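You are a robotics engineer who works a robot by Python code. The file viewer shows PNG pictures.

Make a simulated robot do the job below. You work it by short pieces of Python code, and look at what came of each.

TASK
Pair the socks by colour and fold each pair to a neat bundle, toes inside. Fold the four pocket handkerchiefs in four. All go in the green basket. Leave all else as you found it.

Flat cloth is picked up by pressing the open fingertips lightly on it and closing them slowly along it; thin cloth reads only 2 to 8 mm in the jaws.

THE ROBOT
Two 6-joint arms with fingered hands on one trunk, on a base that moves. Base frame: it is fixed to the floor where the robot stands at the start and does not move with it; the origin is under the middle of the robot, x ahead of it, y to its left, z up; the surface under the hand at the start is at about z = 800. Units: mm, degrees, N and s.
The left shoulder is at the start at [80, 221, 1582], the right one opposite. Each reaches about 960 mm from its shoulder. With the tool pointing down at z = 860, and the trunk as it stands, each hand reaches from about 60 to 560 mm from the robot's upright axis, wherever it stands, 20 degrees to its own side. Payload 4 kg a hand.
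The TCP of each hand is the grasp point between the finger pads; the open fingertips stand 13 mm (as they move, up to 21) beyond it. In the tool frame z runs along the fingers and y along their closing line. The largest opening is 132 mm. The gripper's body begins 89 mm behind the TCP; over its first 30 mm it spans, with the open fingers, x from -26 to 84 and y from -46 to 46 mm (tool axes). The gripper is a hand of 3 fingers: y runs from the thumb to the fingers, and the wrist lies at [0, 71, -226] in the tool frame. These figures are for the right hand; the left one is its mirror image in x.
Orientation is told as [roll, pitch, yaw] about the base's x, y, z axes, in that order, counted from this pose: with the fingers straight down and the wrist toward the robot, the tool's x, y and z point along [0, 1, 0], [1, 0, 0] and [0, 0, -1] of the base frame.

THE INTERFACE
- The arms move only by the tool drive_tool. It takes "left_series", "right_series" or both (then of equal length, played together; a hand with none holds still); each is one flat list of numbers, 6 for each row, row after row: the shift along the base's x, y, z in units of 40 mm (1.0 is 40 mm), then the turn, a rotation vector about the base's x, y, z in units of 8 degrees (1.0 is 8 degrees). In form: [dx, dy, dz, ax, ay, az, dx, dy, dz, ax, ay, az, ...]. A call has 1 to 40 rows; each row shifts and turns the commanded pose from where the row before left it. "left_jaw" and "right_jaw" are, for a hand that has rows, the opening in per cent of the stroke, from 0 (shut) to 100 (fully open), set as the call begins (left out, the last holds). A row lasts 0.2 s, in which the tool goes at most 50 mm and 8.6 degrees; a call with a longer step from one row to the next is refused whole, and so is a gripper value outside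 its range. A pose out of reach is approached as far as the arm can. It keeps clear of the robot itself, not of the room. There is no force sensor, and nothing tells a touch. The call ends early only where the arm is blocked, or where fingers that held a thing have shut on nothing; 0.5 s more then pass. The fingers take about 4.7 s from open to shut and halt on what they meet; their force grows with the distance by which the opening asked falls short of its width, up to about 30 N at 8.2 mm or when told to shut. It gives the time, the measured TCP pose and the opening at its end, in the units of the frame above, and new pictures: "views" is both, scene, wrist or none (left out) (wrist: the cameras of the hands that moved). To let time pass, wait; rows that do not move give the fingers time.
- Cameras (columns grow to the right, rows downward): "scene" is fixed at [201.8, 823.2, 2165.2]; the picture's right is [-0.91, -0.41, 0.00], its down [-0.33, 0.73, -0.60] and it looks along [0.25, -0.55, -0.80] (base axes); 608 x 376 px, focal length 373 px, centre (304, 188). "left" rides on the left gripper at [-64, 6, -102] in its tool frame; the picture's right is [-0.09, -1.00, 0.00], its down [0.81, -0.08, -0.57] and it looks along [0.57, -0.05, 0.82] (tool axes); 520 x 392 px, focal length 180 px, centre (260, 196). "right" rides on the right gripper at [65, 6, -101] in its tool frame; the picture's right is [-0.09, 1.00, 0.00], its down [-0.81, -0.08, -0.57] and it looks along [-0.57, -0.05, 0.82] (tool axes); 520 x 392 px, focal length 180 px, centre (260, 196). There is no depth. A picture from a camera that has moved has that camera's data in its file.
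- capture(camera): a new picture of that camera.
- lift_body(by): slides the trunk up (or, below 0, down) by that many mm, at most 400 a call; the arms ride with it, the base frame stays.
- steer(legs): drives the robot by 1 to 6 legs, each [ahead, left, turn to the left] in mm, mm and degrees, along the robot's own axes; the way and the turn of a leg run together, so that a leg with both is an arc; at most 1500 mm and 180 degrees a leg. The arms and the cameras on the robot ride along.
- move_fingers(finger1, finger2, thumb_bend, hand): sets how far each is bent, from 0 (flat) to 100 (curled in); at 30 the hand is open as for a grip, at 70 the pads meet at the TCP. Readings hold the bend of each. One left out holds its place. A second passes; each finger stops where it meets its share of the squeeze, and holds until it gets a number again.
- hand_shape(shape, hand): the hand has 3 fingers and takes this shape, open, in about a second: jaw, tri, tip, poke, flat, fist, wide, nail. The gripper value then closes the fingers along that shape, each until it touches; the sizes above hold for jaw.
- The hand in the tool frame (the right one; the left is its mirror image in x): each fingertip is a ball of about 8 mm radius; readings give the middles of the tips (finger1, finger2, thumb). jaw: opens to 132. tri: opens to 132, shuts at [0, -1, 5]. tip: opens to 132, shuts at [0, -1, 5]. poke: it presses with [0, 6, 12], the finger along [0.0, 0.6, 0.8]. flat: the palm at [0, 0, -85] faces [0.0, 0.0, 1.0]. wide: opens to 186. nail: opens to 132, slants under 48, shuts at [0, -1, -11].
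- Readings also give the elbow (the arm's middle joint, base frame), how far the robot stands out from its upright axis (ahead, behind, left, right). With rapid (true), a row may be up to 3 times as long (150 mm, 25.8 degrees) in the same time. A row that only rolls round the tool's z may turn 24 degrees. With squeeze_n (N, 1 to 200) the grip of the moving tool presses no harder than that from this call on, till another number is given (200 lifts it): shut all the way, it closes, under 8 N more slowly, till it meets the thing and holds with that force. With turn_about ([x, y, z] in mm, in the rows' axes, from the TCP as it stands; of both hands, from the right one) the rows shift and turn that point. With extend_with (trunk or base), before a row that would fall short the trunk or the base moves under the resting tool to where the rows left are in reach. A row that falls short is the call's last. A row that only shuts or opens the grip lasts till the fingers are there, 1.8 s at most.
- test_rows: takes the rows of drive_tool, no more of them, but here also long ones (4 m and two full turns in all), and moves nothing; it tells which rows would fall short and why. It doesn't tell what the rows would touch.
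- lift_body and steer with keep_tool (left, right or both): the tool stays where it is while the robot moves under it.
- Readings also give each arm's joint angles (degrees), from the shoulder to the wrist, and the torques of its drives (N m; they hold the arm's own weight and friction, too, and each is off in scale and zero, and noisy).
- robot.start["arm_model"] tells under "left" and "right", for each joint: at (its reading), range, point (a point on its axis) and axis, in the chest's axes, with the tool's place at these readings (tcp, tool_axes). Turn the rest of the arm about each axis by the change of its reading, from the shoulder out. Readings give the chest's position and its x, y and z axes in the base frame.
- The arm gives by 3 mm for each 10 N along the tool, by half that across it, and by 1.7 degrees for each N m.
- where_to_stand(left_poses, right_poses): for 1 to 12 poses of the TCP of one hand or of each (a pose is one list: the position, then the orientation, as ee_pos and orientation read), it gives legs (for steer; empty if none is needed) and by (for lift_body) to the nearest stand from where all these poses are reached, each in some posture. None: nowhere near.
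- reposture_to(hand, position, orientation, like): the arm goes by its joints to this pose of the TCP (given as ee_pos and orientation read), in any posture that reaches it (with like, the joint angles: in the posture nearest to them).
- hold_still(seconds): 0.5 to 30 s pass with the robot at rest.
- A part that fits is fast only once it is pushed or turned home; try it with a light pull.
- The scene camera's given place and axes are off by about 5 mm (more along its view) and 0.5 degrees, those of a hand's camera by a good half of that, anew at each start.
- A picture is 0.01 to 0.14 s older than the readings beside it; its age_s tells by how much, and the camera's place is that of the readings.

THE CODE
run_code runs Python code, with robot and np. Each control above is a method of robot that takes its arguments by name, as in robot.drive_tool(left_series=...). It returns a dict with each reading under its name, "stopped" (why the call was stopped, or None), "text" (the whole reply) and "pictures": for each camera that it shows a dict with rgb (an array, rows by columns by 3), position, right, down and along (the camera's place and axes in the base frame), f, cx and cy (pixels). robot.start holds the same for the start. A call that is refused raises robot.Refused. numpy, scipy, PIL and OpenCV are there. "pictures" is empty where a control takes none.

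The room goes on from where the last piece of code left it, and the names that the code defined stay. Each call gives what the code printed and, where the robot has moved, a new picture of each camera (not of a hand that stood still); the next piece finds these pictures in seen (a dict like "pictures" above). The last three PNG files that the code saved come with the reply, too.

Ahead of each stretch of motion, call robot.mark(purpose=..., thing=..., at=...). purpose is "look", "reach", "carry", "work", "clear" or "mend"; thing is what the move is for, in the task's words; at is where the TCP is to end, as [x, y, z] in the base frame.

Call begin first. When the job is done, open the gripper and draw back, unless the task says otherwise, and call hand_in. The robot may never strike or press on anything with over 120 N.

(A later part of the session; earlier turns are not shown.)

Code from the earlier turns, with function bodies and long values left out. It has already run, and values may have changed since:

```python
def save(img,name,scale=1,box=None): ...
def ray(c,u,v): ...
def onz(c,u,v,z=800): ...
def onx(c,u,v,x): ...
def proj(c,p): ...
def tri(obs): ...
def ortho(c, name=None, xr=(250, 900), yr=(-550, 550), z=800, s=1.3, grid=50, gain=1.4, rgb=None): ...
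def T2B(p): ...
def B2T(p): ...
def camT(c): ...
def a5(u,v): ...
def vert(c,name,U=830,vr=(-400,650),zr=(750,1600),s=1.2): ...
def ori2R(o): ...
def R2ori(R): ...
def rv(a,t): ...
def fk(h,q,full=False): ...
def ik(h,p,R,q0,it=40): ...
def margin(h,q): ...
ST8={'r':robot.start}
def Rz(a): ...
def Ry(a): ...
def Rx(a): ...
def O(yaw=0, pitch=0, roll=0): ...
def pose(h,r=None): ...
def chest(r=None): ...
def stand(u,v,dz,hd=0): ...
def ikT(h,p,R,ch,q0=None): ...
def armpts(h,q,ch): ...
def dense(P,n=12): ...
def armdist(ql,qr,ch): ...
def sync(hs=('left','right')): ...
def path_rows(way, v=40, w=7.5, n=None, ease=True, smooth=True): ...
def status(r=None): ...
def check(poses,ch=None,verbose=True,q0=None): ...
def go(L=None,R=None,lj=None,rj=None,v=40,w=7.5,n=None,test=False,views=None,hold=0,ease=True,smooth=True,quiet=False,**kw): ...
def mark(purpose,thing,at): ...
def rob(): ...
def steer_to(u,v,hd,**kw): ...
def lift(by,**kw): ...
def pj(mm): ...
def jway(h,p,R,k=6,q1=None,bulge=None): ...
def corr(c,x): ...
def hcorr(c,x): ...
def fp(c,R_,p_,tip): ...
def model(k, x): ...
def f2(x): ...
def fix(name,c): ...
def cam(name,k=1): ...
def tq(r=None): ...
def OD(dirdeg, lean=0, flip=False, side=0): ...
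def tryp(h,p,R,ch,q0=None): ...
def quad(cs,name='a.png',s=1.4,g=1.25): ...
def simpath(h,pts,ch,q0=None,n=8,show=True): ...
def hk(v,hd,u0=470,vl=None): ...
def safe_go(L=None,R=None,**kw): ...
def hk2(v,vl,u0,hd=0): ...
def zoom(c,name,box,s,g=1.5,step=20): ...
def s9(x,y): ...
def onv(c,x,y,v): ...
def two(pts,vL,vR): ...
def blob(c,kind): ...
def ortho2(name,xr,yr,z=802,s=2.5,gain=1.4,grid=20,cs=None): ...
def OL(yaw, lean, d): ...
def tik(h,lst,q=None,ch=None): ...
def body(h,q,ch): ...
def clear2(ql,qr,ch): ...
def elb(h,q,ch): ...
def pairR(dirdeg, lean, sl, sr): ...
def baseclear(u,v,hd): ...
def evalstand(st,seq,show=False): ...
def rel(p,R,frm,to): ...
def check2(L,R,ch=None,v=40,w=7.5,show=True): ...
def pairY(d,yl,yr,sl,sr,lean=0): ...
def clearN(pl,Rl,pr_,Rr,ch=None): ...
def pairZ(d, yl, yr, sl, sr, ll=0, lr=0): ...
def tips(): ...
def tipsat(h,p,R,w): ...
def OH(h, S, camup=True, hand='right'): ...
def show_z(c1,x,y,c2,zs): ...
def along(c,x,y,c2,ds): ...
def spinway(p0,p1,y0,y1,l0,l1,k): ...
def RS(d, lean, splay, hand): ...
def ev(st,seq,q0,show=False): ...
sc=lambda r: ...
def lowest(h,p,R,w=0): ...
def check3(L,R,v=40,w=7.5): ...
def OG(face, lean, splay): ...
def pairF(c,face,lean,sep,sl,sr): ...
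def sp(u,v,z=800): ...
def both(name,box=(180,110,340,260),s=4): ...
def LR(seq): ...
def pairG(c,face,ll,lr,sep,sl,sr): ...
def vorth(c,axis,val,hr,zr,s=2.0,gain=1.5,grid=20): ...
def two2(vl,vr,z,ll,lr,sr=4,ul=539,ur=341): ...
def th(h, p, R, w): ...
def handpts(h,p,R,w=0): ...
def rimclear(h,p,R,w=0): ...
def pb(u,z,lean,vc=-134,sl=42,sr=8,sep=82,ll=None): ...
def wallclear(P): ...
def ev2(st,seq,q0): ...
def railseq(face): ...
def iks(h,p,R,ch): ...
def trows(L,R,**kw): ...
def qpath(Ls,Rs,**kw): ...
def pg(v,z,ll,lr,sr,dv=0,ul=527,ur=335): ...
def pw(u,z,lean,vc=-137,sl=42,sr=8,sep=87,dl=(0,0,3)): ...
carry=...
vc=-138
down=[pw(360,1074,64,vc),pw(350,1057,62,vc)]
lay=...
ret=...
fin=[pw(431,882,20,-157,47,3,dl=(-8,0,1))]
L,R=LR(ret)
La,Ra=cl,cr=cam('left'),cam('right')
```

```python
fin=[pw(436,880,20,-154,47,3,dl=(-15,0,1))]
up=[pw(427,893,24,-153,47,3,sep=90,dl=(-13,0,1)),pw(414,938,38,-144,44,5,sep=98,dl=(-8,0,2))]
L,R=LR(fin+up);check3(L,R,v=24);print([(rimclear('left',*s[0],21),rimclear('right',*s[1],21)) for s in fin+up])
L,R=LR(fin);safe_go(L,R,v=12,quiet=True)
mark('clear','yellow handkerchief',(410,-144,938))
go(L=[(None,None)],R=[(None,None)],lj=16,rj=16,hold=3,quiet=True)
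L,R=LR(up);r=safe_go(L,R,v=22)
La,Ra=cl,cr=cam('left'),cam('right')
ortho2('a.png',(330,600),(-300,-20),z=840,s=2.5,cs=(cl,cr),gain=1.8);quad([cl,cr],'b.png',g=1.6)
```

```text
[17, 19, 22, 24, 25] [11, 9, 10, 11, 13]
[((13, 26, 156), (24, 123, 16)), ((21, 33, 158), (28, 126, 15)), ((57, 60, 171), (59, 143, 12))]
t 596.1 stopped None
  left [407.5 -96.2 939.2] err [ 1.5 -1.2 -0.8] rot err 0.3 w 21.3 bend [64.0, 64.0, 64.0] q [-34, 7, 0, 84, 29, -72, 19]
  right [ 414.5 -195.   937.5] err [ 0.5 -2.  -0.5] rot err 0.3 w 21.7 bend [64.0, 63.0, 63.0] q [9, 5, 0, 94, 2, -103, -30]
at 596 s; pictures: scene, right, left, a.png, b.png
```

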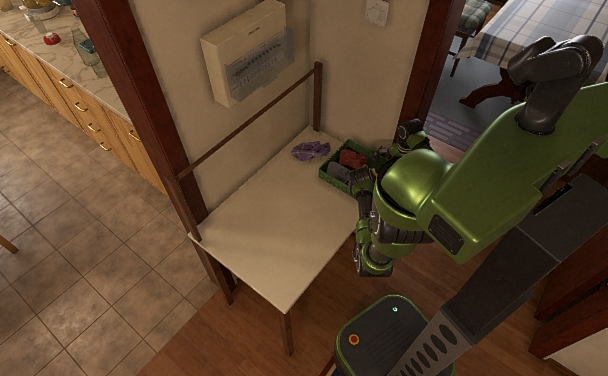

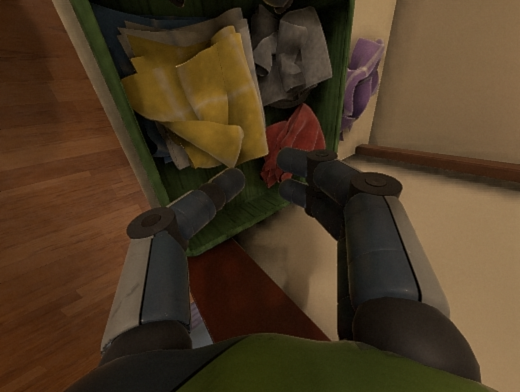

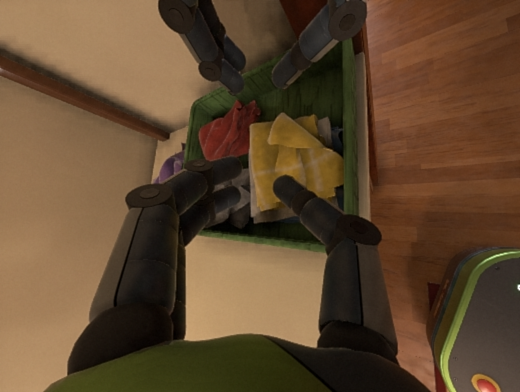

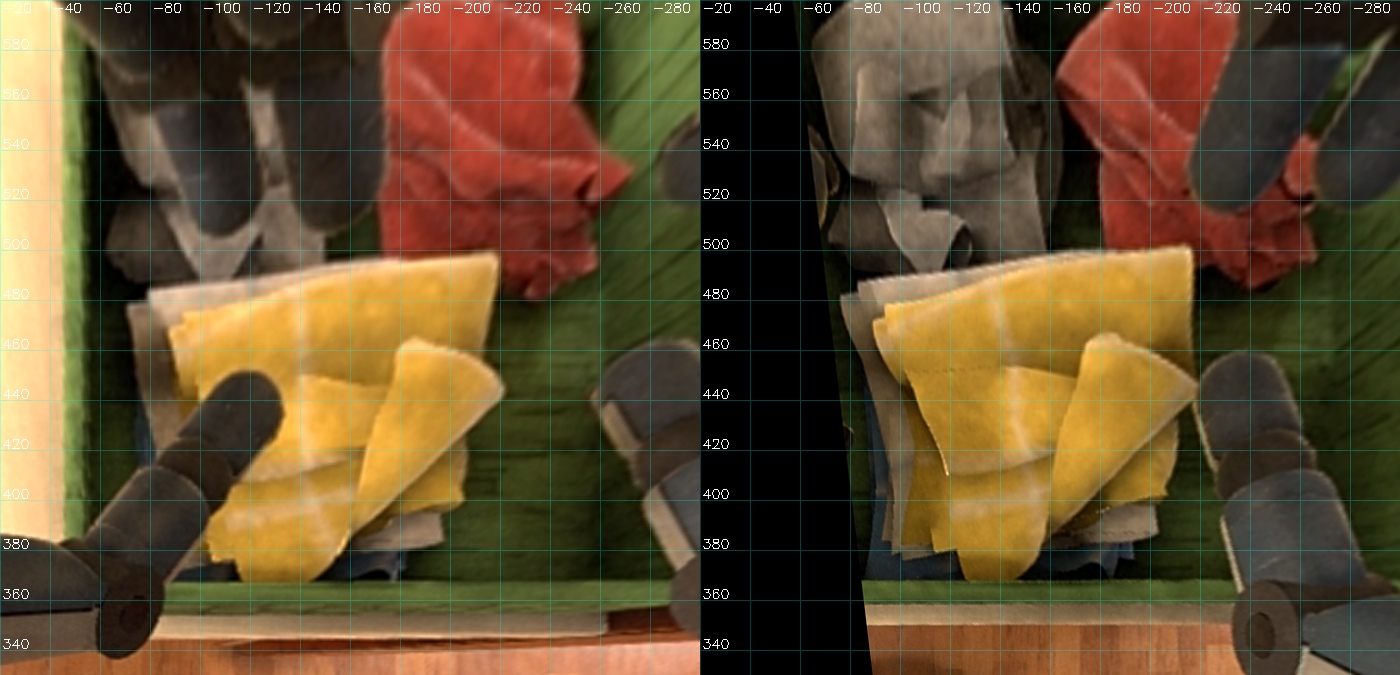

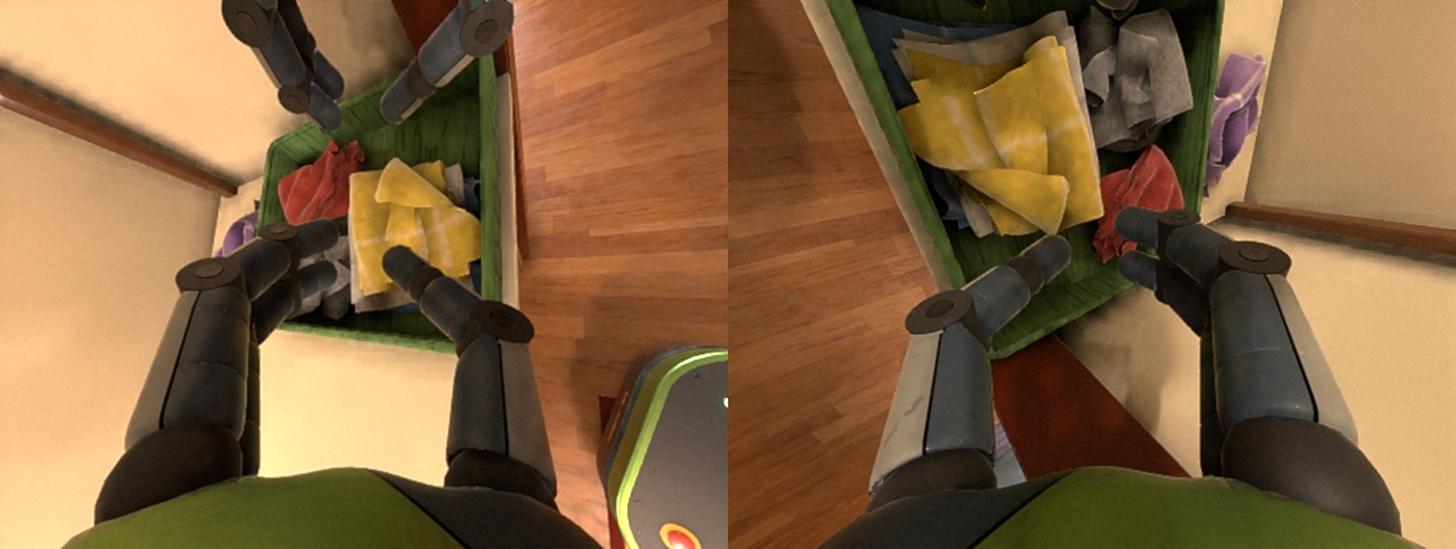

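```python
La,Ra=cl,cr=cam('left',4),cam('right',4)
zoom(cr,'a.png',(105,10,285,185),6,1.9,10);zoom(cl,'b.png',(235,100,360,235),7,1.9,10)
ortho2('c.png',(350,520),(-240,-70),z=842,s=4.5,cs=(cl,cr),gain=1.8)
```

```text
at 596 s; pictures: a.png, b.png, c.png
```

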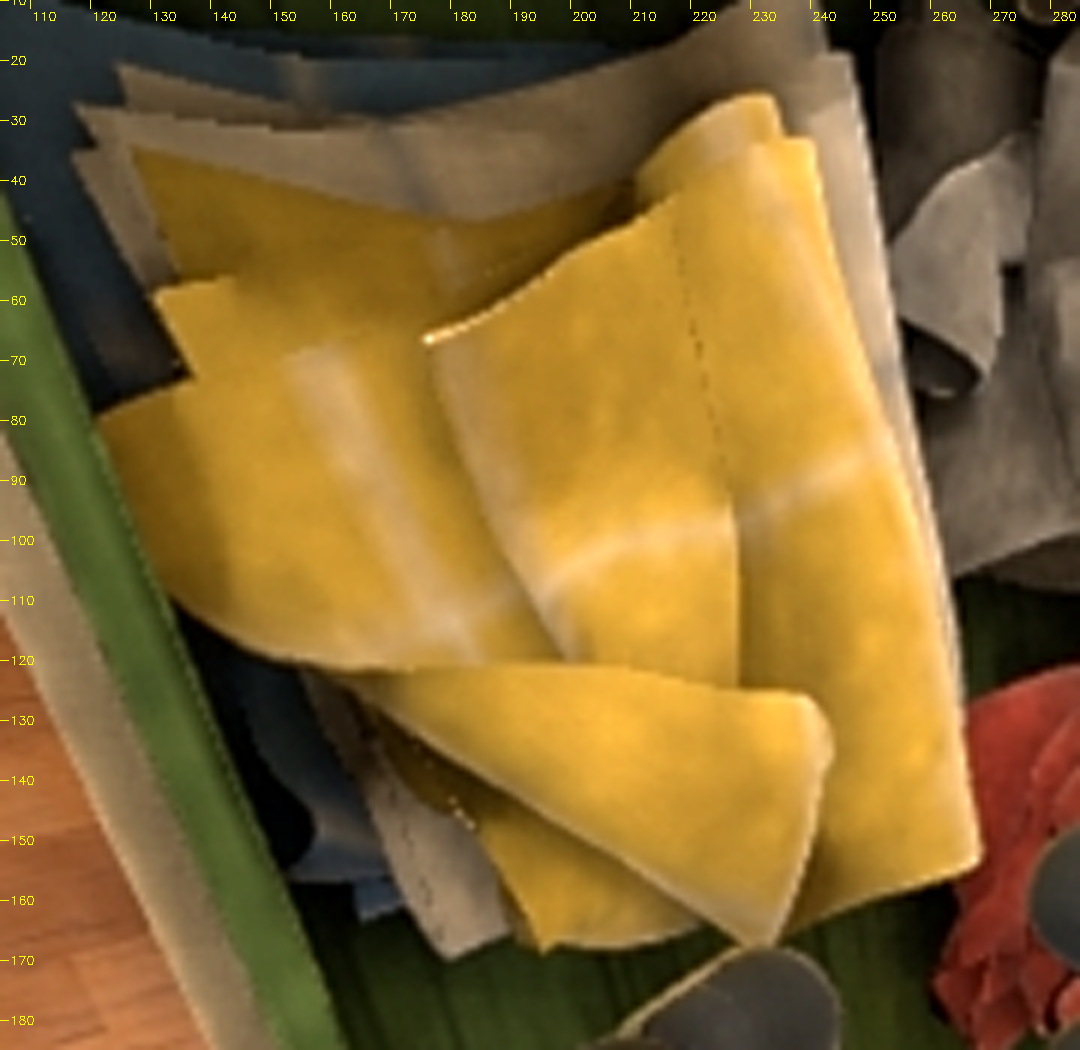

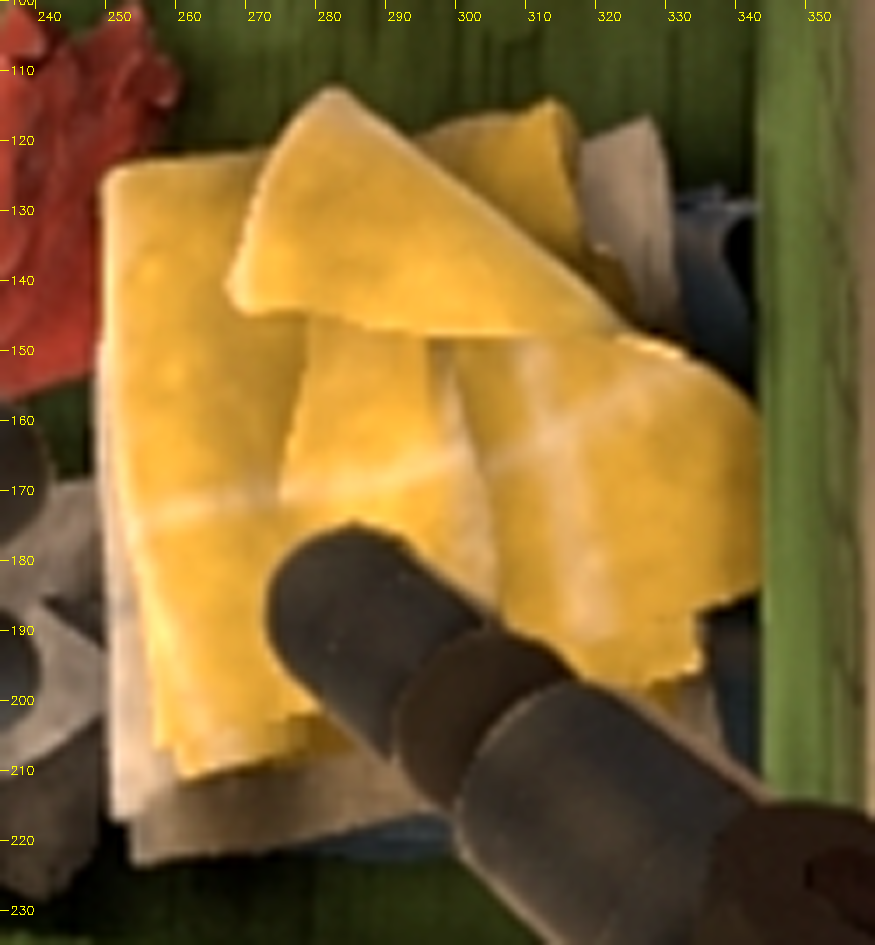

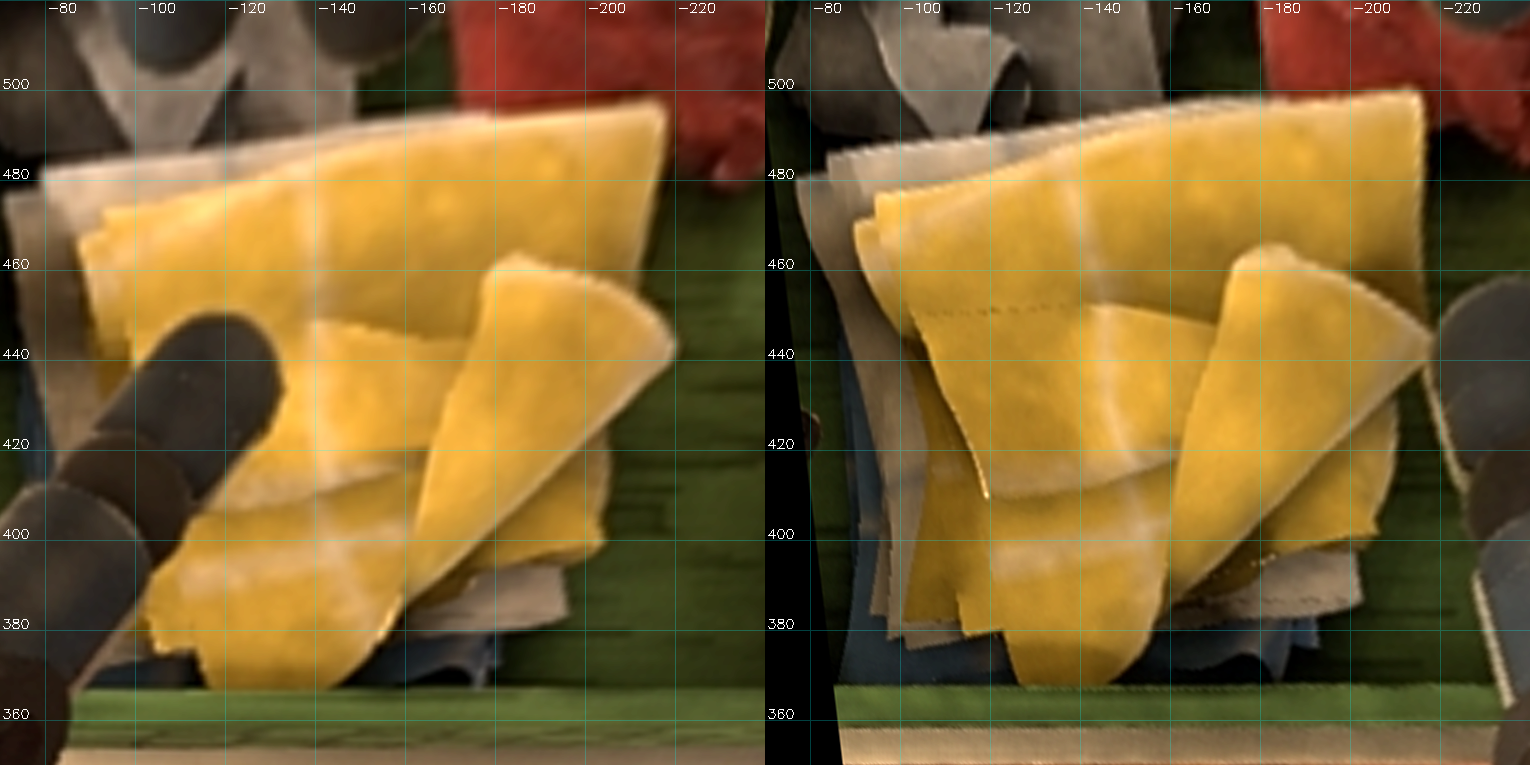

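```python
F={'flap tip (fold end)':((282.5,112.5),(232,168)),'flap inner':((268,141),(241.5,128)),'hinge right':((250,125),(268,153)),
'hinge left out':((260.5,211),(240,33.5)),'hinge left in':((257,206),(233,26)),'hem line edge':((275,171),(227,96)),'hem fold line':((302,167),(194.5,108)),'inner X':((313,163),(177.5,113)),
'bottom right':((314,114),(196,168)),'bottom left':((335,196),(130.5,58.5)),'white corner':((328,117),(180,169.5)),'hinge line':((256,173.5),(250,85))}
for k_,(a,b) in F.items():
    p,e=tri([(cl,*a),(cr,*b)]);print(k_,p.round(1),round(e[0],1))
for z in (835,845,855): print(z,'hem corner',onz(cr,217,43,z).round(),'hem fold left',onz(cr,176,66.5,z).round(),'inner left',onz(cr,120.5,80,z).round(),onz(cr,127,34,z).round())
```

```text
flap tip (fold end) [ 439.3 -215.8  847.9] 0.7
flap inner [ 451.3 -173.5  860.5] 1.0
hinge right [ 490.3 -210.7  851.2] 1.0
hinge left out [486.7 -89.4 820.2] 3.6
hinge left in [463.7 -92.9 853.6] 1.2
hem line edge [ 457.4 -144.1  829.5] 1.2
hem fold line [ 426.6 -152.   808.9] 1.1
inner X [ 408.  -154.1  813.5] 0.5
bottom right [ 401.8 -206.9  838.3] 1.5
bottom left [ 382.3 -109.3  812.4] 0.8
white corner [ 389.6 -209.2  820.4] 1.3
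hinge line [ 474.1 -136.8  850.5] 1.2
835 hem corner [ 454. -101.  835.] hem fold left [ 412. -118.  835.] inner left [ 368. -126.  835.] [383. -99. 835.]
845 hem corner [ 449. -103.  845.] hem fold left [ 409. -120.  845.] inner left [ 367. -127.  845.] [ 382. -101.  845.]
855 hem corner [ 444. -106.  855.] hem fold left [ 406. -121.  855.] inner left [ 366. -128.  855.] [ 380. -103.  855.]
at 596 s; pictures: none, as the robot has not moved
```

```python
cl1,cr1=cl,cr
print(cl['position'],cr['position'] if False else '')
print([ray(c,260,196)[0].round() for c in (cl,cr)])
st=rob();print(st)
for dz in (-70,-30,0):
    ch=stand(st[0],st[1],dz,st[2])
    for h in('right','left'):
        q0=np.array(ST8['r'][h+'_joint angles'],float)
        out=[]
        for z,lean in((850,0),(850,6),(900,12),(1000,35)):
            q,e=ikT(h,np.array([482,-150,z],float),OG(8,lean,0),ch,q0);out.append((q.round().astype(int).tolist(),round(e)))
        print(dz,h,out)
```

```text
[ 333.45419823  -71.45236652 1036.81237387] 
[array([ 333.,  -71., 1037.]), array([ 352., -145., 1026.])]
(np.float64(-53.7714250500609), np.float64(223.11262592709917), -18.1)
-70 right [([-5, 53, 0, 2, -12, -93, -18], 40), ([-4, 55, 0, 2, -11, -85, -18], 16), ([-3, 33, 0, 48, -11, -107, -24], 0), ([2, 17, 0, 89, -2, -110, -28], 0)]
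-70 left [([-33, 58, 0, 2, 29, -83, 49], 132), ([-34, 58, 0, 2, 25, -79, 51], 120), ([-36, 61, 0, 2, 22, -77, 55], 84), ([-43, 66, 0, 2, 5, -69, 68], 7)]
-30 right [([-5, 51, 0, 2, -12, -90, -17], 63), ([-4, 50, 0, 2, -11, -84, -18], 42), ([-3, 37, 0, 34, -10, -97, -22], 0), ([2, 16, 0, 83, -2, -104, -28], 0)]
-30 left [([-33, 40, 0, 34, 28, -94, 56], 144), ([-34, 40, 0, 35, 24, -90, 57], 130), ([-36, 58, 0, 2, 22, -75, 54], 104), ([-43, 61, 0, 5, 4, -69, 68], 31)]
0 right [([-5, 49, 0, 2, -12, -89, -17], 81), ([-4, 49, 0, 2, -11, -82, -18], 61), ([-3, 45, 0, 14, -10, -85, -20], 43), ([2, 16, 0, 78, -2, -99, -28], 0)]
0 left [([-33, 38, 0, 34, 27, -92, 55], 160), ([-34, 38, 0, 34, 24, -88, 57], 148), ([-36, 56, 0, 2, 22, -73, 53], 119), ([-43, 60, 0, 2, 4, -65, 67], 42)]
at 596 s; pictures: none, as the robot has not moved
```

```python
for dz in (-110,-130,-150):
    ch=stand(st[0],st[1],dz,st[2])
    for h in('right',):
        q0=np.array(ST8['r'][h+'_joint angles'],float)
        out=[]
        for u,z,lean in((482,845,0),(482,845,4),(478,880,8),(470,920,18),(450,1000,42)):
            q,e=ikT(h,np.array([u,-150,z],float),OG(8,lean,0),ch,q0);out.append((q.round().astype(int).tolist(),round(e)))
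        print(dz,h,out)
for s in [(0,200,-18),(20,190,-18),(30,170,-18)]:
    ch=stand(s[0],s[1],-70,s[2]);out=[]
    for u,z,lean in((482,845,0),(482,845,4),(478,880,8),(470,920,18),(450,1000,42)):
        q,e=ikT('right',np.array([u,-150,z],float),OG(8,lean,0),ch,q0);out.append((q.round().astype(int).tolist(),round(e)))
    print(s,out)
```

```text
-110 right [([-5, 41, 0, 32, -13, -110, -22], 15), ([-4, 49, 0, 14, -12, -97, -20], 0), ([-3, 35, 0, 49, -12, -113, -25], 0), ([-1, 25, 0, 72, -9, -115, -28], 11), ([5, 10, 0, 103, 2, -112, -30], 0)]
-130 right [([-5, 50, 0, 15, -13, -103, -20], 4), ([-4, 42, 0, 32, -13, -108, -23], 0), ([-3, 34, 0, 54, -13, -115, -26], 10), ([-1, 25, 0, 76, -10, -115, -28], 29), ([5, 11, 0, 106, 2, -115, -30], 0)]
-150 right [([-5, 46, 0, 27, -14, -111, -22], 0), ([-4, 40, 0, 40, -13, -113, -24], 0), ([-3, 33, 0, 58, -13, -115, -27], 31), ([-1, 25, 0, 79, -10, -115, -29], 47), ([5, 12, 0, 108, 2, -115, -30], 18)]
(0, 200, -18) [([-6, 37, 0, 30, -13, -105, -20], 0), ([-5, 31, 0, 41, -12, -106, -21], 0), ([-4, 24, 0, 60, -12, -113, -24], 0), ([-2, 15, 0, 80, -9, -115, -26], 1), ([5, 0, 0, 109, 2, -107, -30], 0)]
(20, 190, -18) [([-6, 30, 0, 43, -13, -110, -20], 0), ([-6, 26, 0, 50, -12, -110, -21], 0), ([-5, 20, 0, 66, -12, -115, -24], 3), ([-3, 11, 0, 85, -9, -115, -26], 9), ([5, -4, 0, 113, 2, -107, -30], 0)]
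(30, 170, -18) [([-8, 26, 0, 49, -12, -113, -19], 0), ([-7, 23, 0, 55, -11, -112, -20], 0), ([-7, 17, 0, 70, -11, -115, -22], 12), ([-5, 9, 0, 88, -8, -115, -24], 14), ([2, -6, 0, 115, 2, -107, -28], 0)]
at 596 s; pictures: none, as the robot has not moved
```

```python
Ls=[((405,-30,955),OG(0,42,-44)),((415,50,955),OG(0,46,-42))]
Rs=[((440,-185,942),OG(2,32,3)),((472,-152,935),OG(8,24,0))]
check3(Ls,Rs,v=30)
mark('mend','yellow handkerchief',(472,-152,935))
r=safe_go(Ls,Rs,v=30,rj=19)
La,Ra=cl,cr=cam('left',4),cam('right',4);cs=cam('scene',5)
quad([cl,cr],'a.png',g=1.5);zoom(cs,'b.png',(315,135,395,210),11,1.5,10)
```

```text
[41, 69, 89, 103, 115, 120] [11, 9, 7, 6, 5, 4]
t 598.6 stopped None
  left [415.6  48.9 954.3] err [ 0.6 -1.1 -0.7] rot err 0.1 w 21.3 bend [64.0, 64.0, 64.0] q [-21, -10, 0, 104, 26, -76, 7]
  right [ 472.2 -153.5  934.6] err [ 0.2 -1.5 -0.4] rot err 0.1 w 25.1 bend [62.0, 62.0, 62.0] q [-3, 19, 0, 78, -7, -111, -25]
at 599 s; pictures: scene, right, left, a.png, b.png
```

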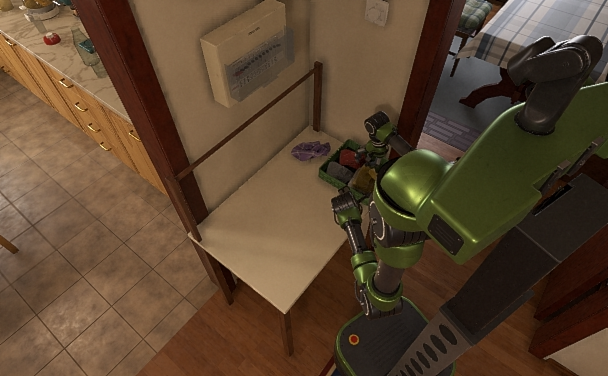

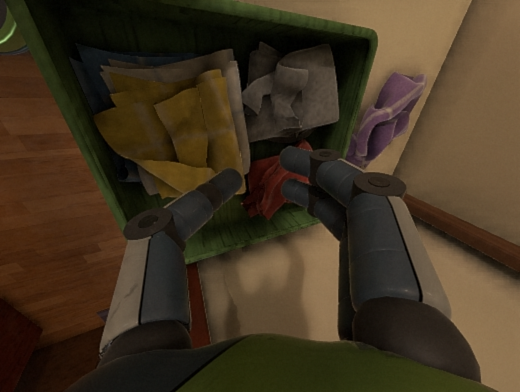

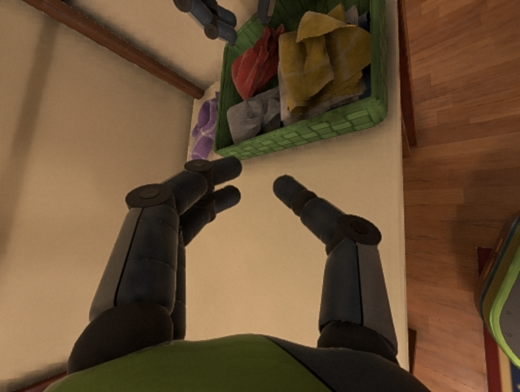

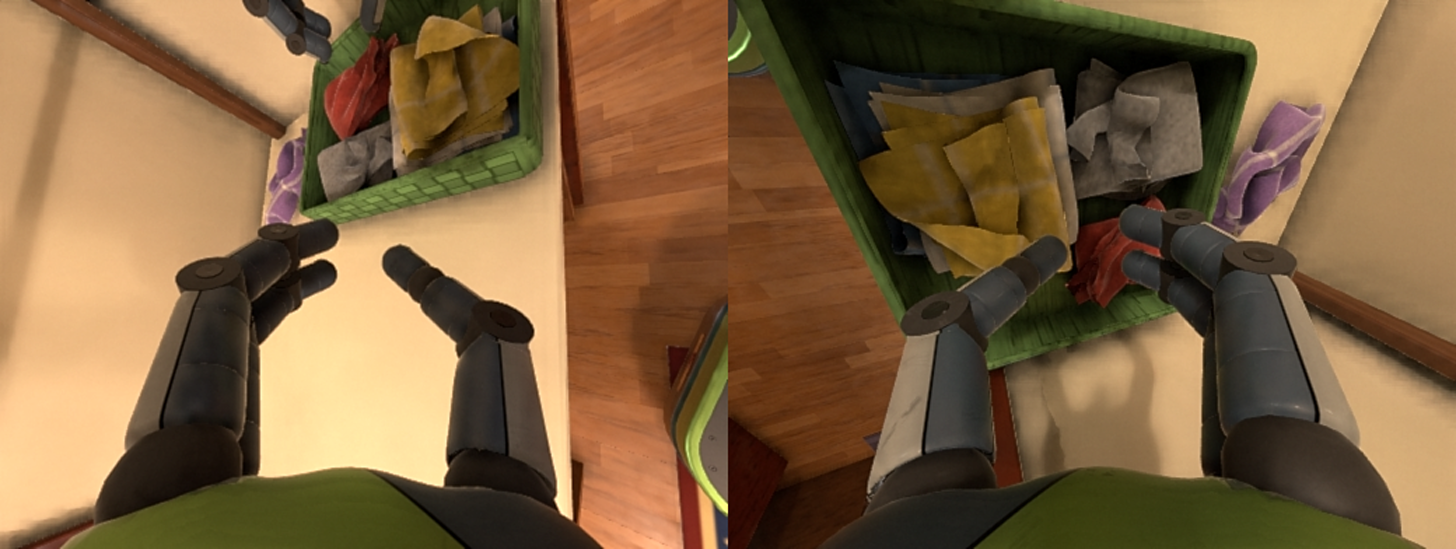

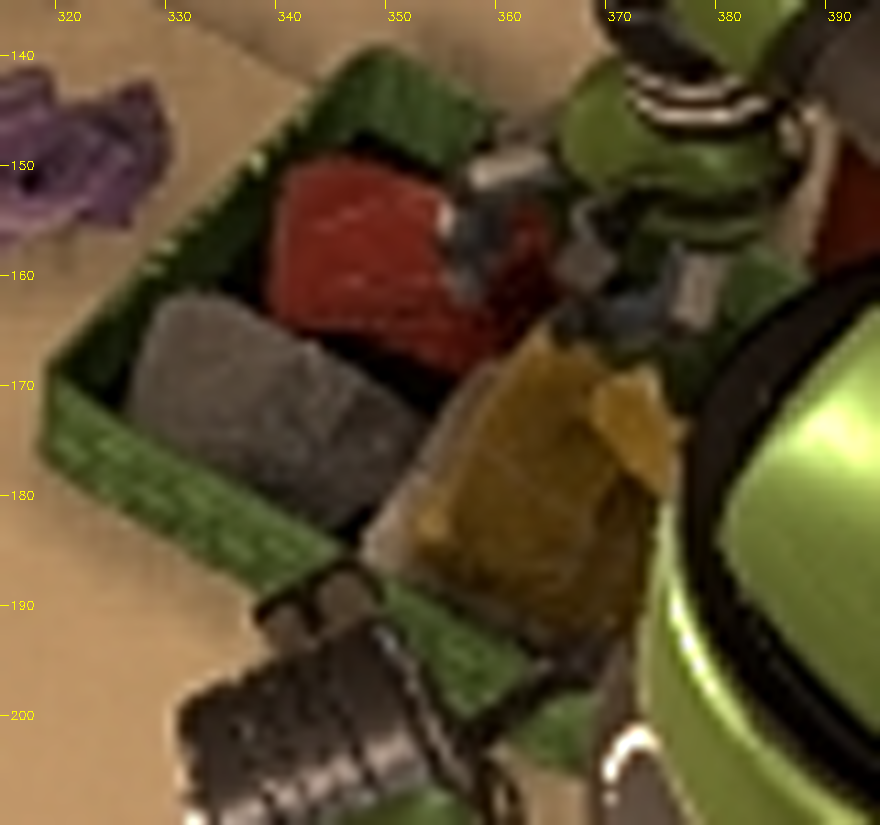

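```python
zoom(cl,'a.png',(265,0,385,130),8,2.0,10);zoom(cr,'b.png',(85,45,265,205),6,2.0,10)
```

```text
at 599 s; pictures: a.png, b.png
```

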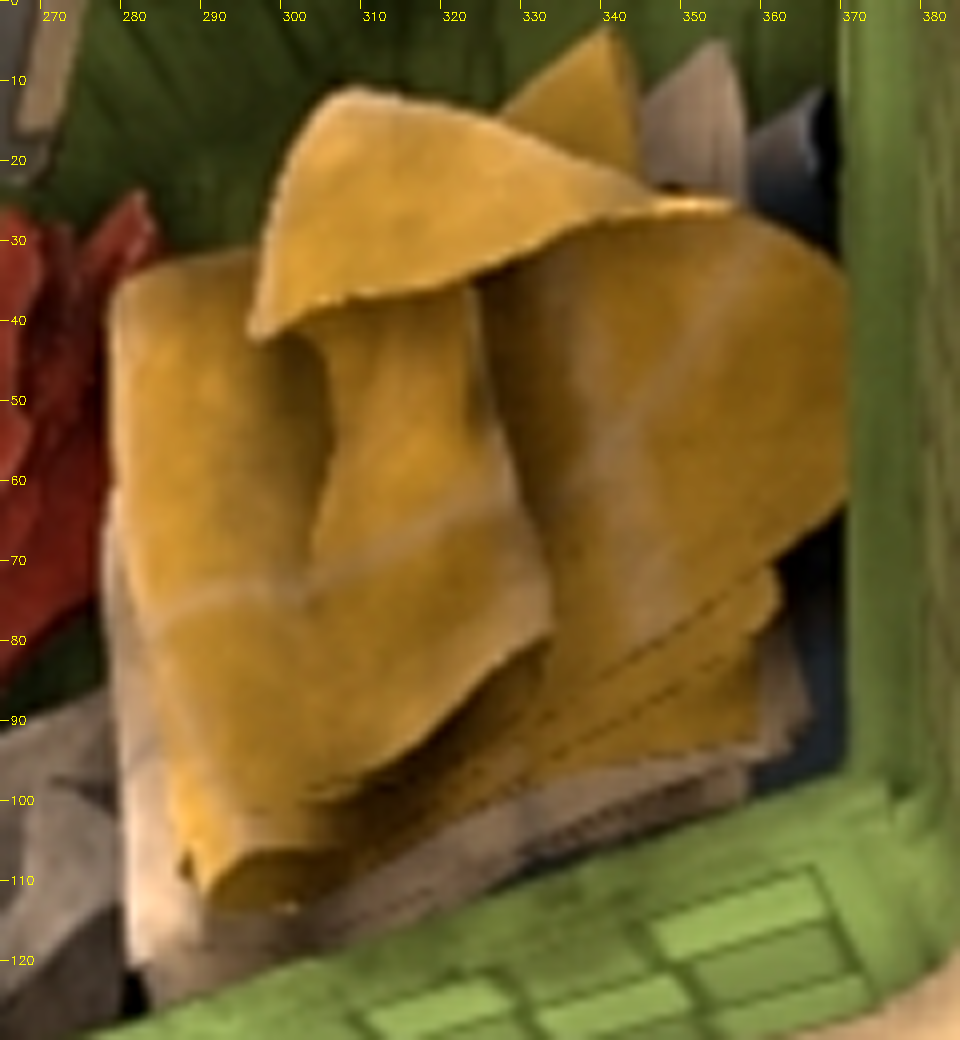

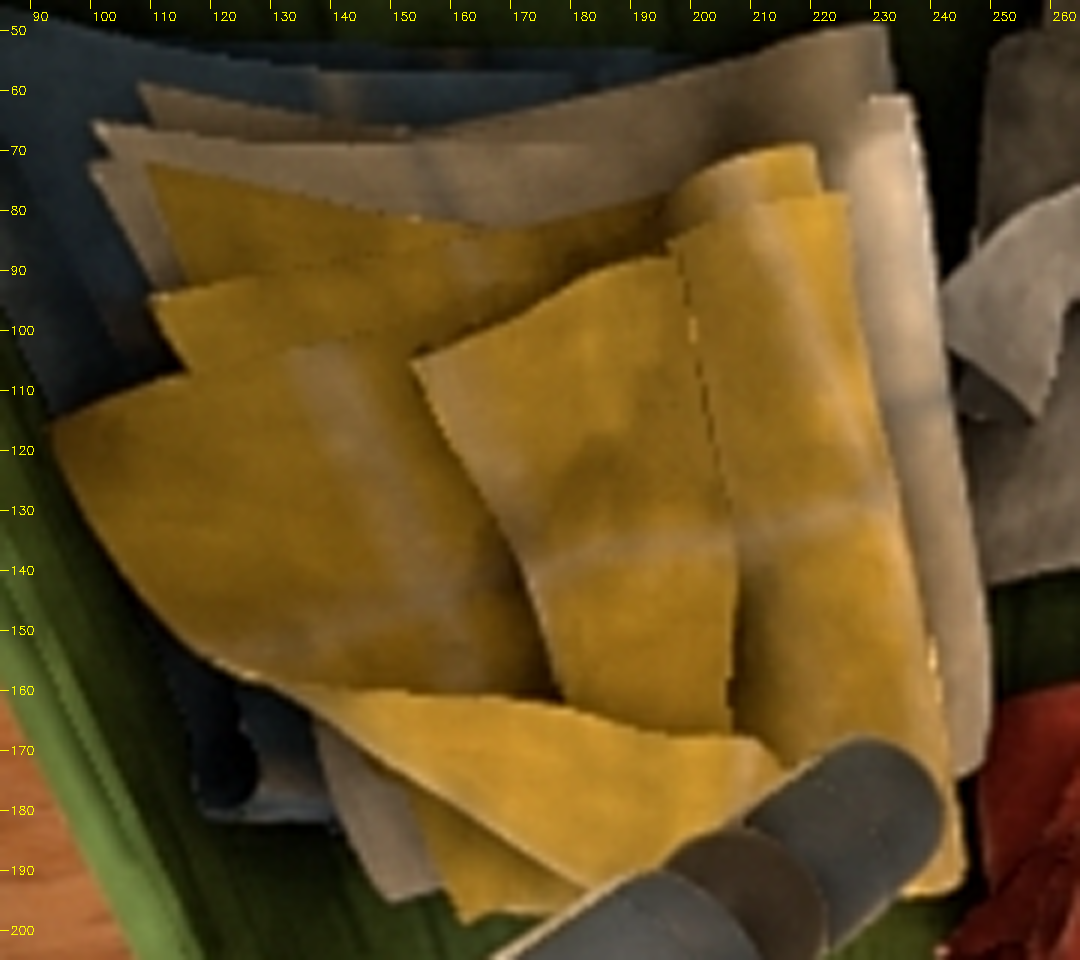

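```python
F={'hinge X':((284,77),(231,129.5)),'hem edge X':((303.5,74.5),(207,135)),'hem fold X':((328,62),(174.5,140.5)),'L3 X':((342,54),(157,147)),'hem fold left':((334,80),(154,105.5)),
'hinge left (inner top)':((296,106),(207,72)),'hinge left (outer back)':((287,110),(226,77.5)),'hinge right':((279.5,35.5),(245,192)),'white hinge left':((281.5,121),(237,61.5)),
'bottom right':((341,3.5),(162.5,198.5)),'white right':((355,5),(150,195)),'L2 corner':((362,72),(110,95)),'L1 corner':((360,92.5),(109.5,72)),'flap corner':((296.5,42.5),(212,169))}
for k_,(a,b) in F.items():
    p,e=tri([(cl,*a),(cr,*b)]);print(k_,p.round(1),round(e[0],1))
for z in (825,835,845): print(z,'y hinge',[onz(cr,*px,z).round().tolist() for px in((228,100),(235,132),(240,155))],'w hinge',[onz(cr,*px,z).round().tolist() for px in((242,100),(247,132),(250,155))])
```

```text
hinge X [ 477.9 -139.1  847.3] 0.7
hem edge X [ 457.4 -147.7  825.7] 0.0
hem fold X [ 423.7 -153.   818.7] 0.6
L3 X [ 406.  -159.3  813.7] 0.2
hem fold left [ 413.4 -119.1  821.1] 0.0
hinge left (inner top) [461.6 -91.9 836.7] 0.9
hinge left (outer back) [479.8 -95.1 832.5] 0.6
hinge right [ 489.8 -213.5  850.4] 1.6
white hinge left [491.5 -82.2 829.9] 1.0
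bottom right [ 400.2 -208.8  837.5] 0.1
white right [ 387.3 -208.9  824.5] 0.1
L2 corner [ 381.1 -111.6  821.1] 1.4
L1 corner [385.1 -94.5 809.9] 0.3
flap corner [ 454.1 -175.6  853.6] 0.2
825 y hinge [[483.0, -114.0, 825.0], [489.0, -147.0, 825.0], [494.0, -174.0, 825.0]] w hinge [[498.0, -114.0, 825.0], [504.0, -147.0, 825.0], [508.0, -176.0, 825.0]]
835 y hinge [[480.0, -113.0, 835.0], [486.0, -144.0, 835.0], [491.0, -171.0, 835.0]] w hinge [[495.0, -113.0, 835.0], [500.0, -145.0, 835.0], [504.0, -172.0, 835.0]]
845 y hinge [[478.0, -113.0, 845.0], [483.0, -142.0, 845.0], [488.0, -167.0, 845.0]] w hinge [[492.0, -113.0, 845.0], [496.0, -143.0, 845.0], [500.0, -168.0, 845.0]]
at 599 s; pictures: none, as the robot has not moved
```

```python
mark('mend','yellow handkerchief',(478,-150,843))
lift(-58)
Rs=[((477,-150,862),OG(8,9,0)),((478,-150,848),OG(8,4,0))]
r=safe_go(None,Rs,rj=15,v=12,w=5);tips()
La,Ra=cl,cr=cam('left',3),cam('right',3)
quad([cl,cr],'a.png',g=1.5);zoom(cr,'b.png',(180,90,330,250),6,2.0,10);zoom(cl,'c.png',(200,0,380,130),6,2.0,10)
```

```text
t 600.1 stopped None
  left [416.1  49.2 896.2] err [0. 0. 0.] rot err 0.0 w 21.3 bend [64.0, 64.0, 64.0] q [-21, -10, 0, 104, 26, -76, 7]
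  right [ 472.2 -153.1  877.1] err [0. 0. 0.] rot err 0.0 w 25.1 bend [62.0, 62.0, 62.0] q [-3, 19, 0, 78, -7, -111, -25]
t 601.8 stopped None
  left [416.3  49.2 896. ] err [ 0.2 -0.  -0.2] rot err 0.0 w 21.3 bend [64.0, 64.0, 64.0] q [-21, -10, 0, 104, 26, -76, 7]
  right [ 478.3 -150.3  848. ] err [ 0.3 -0.3  0. ] rot err 0.1 w 20.5 bend [64.0, 64.0, 64.0] q [-6, 36, 0, 46, -13, -114, -22]
left [[-12.3, 19.4, 5.5], [11.8, 18.7, 4.5], [-0.7, -19.9, 4.0]] [[426.8, 36.4, 912.8], [437.4, 55.0, 901.6], [404.2, 46.0, 880.0]]
right [[12.3, 18.4, 5.2], [-12.2, 18.2, 4.7], [-0.3, -18.7, 3.9]] [[495.2, -135.5, 844.1], [498.3, -159.8, 844.6], [460.1, -153.1, 842.8]]
at 602 s; pictures: scene, right, left, a.png, b.png, c.png
```

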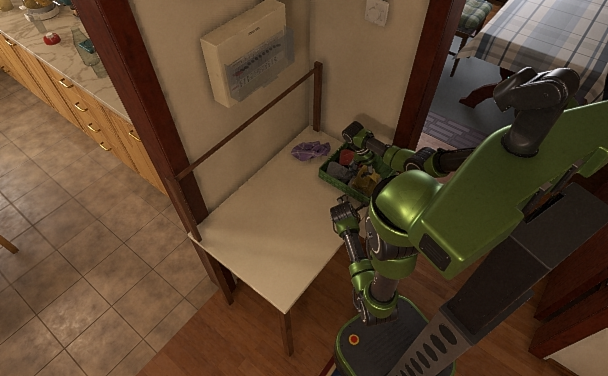

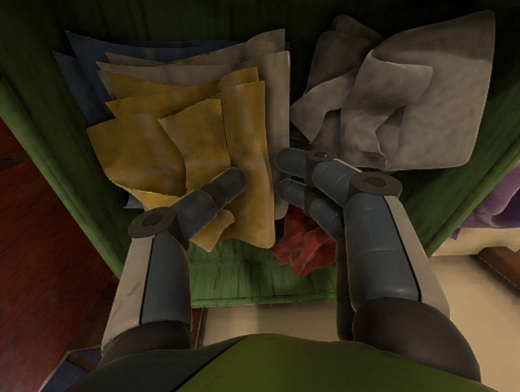

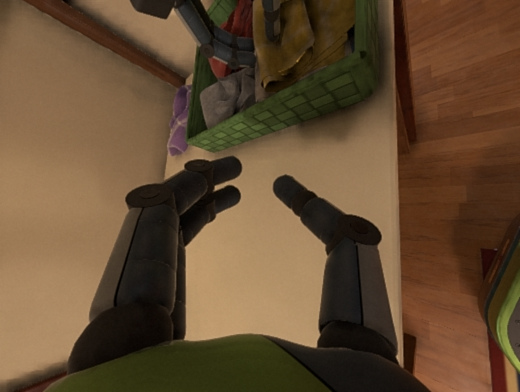

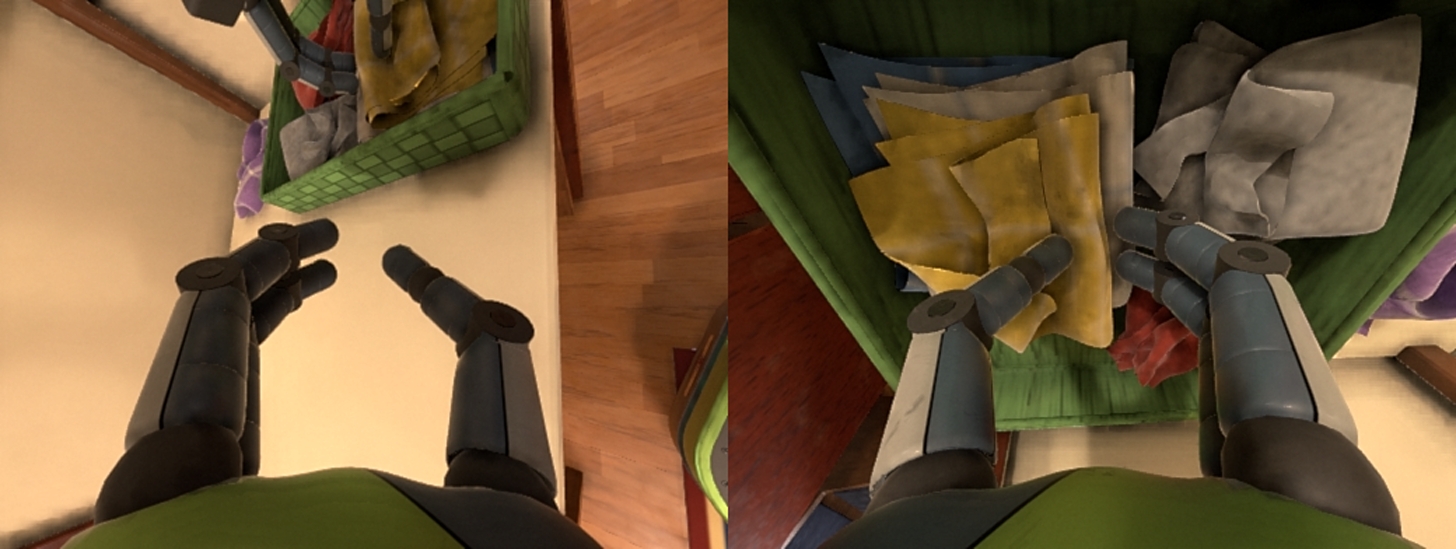

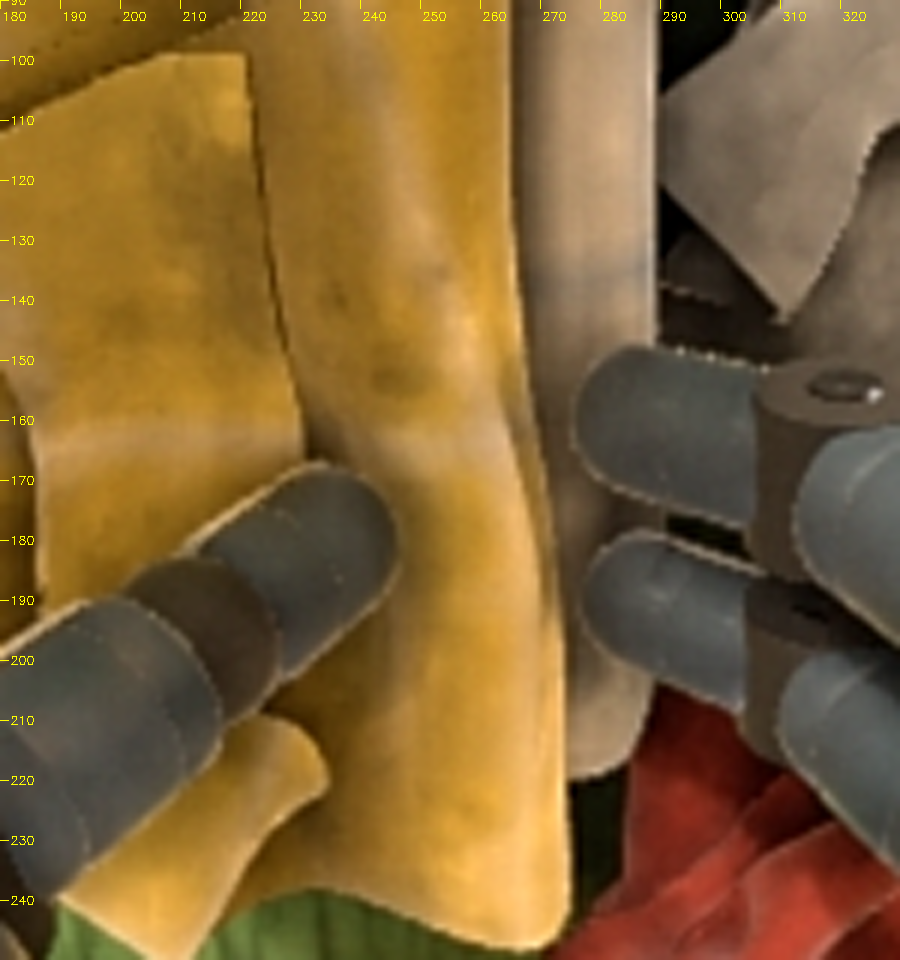

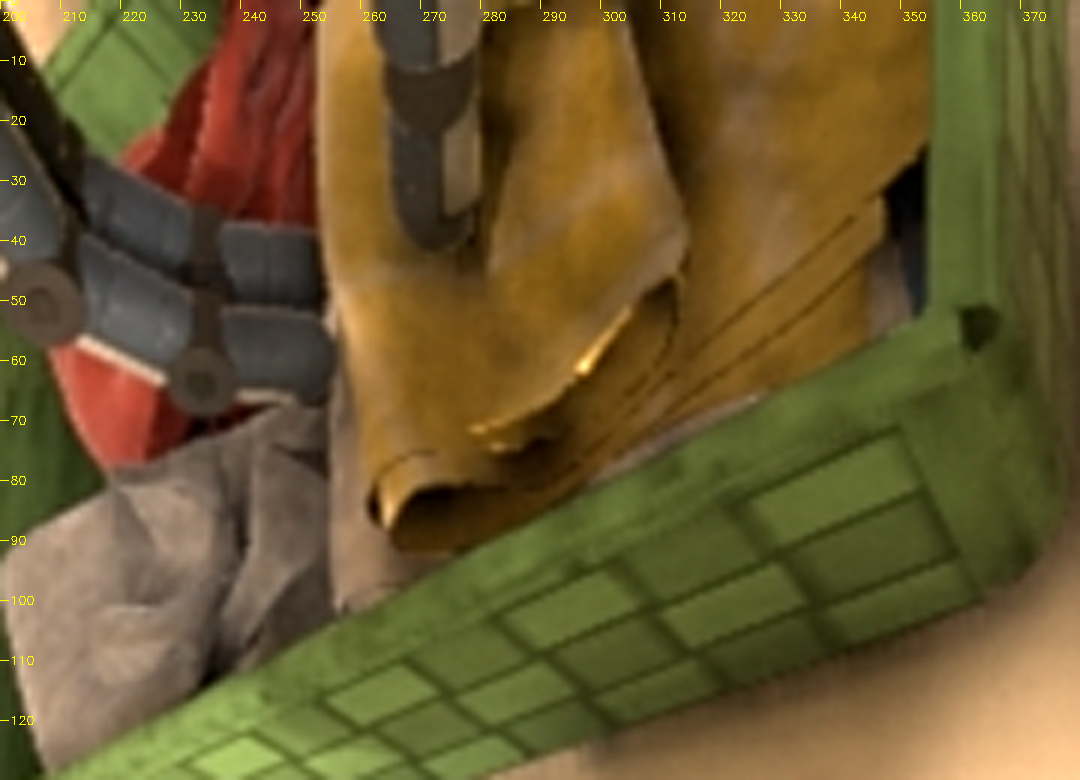

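```python
safe_go(None,[((478.5,-150,842),OG(8,4,0))],n=1,quiet=True)
r=go(None,[((486,-149,841.5),OG(8,4,0))],rj=0,n=4,hold=3);tips()
cr2=cam('right',2)
r=safe_go(None,[((482,-149,866),OG(8,11,0))],v=10,w=4);tips()
La,Ra=cl,cr=cam('left',3),cam('right',3)
quad([cr2,cr],'a.png',g=1.6);zoom(cl,'c.png',(200,0,380,130),6,2.0,10)
```

```text
t 604.4 stopped None
  left [416.4  49.2 895.8] err [ 0.3 -0.  -0.4] rot err 0.0 w 21.3 bend [64.0, 64.0, 64.0] q [-21, -10, 0, 104, 26, -76, 7]
  right [ 486.3 -149.2  840.9] err [ 0.3 -0.2 -0.6] rot err 0.1 w 0.0 bend [71.0, 71.0, 70.0] q [-6, 38, 0, 40, -13, -111, -21]
left [[-12.3, 19.4, 5.5], [11.8, 18.7, 4.5], [-0.7, -19.9, 4.0]] [[426.9, 36.4, 912.6], [437.5, 55.0, 901.4], [404.3, 46.0, 879.8]]
right [[12.3, 6.1, 5.8], [-11.8, 5.9, 5.5], [-0.2, -6.3, 4.1]] [[491.0, -136.1, 835.6], [494.1, -160.0, 835.8], [480.4, -150.2, 836.4]]
t 605.9 stopped None
  left [416.5  49.2 895.8] err [ 0.4 -0.  -0.4] rot err 0.0 w 21.3 bend [64.0, 64.0, 64.0] q [-21, -10, 0, 104, 26, -76, 7]
  right [ 482.6 -148.8  865.4] err [ 0.6  0.2 -0.6] rot err 0.1 w 0.0 bend [71.0, 71.0, 70.0] q [-6, 29, 0, 60, -11, -116, -23]
left [[-12.3, 19.4, 5.5], [11.8, 18.7, 4.5], [-0.7, -19.9, 4.0]] [[427.0, 36.4, 912.6], [437.6, 55.0, 901.4], [404.4, 46.0, 879.8]]
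right [[12.3, 6.1, 5.8], [-11.8, 5.9, 5.5], [-0.2, -6.3, 4.1]] [[487.9, -135.7, 860.9], [491.0, -159.6, 861.1], [477.3, -149.8, 860.2]]
at 606 s; pictures: scene, right, a.png, c.png
```

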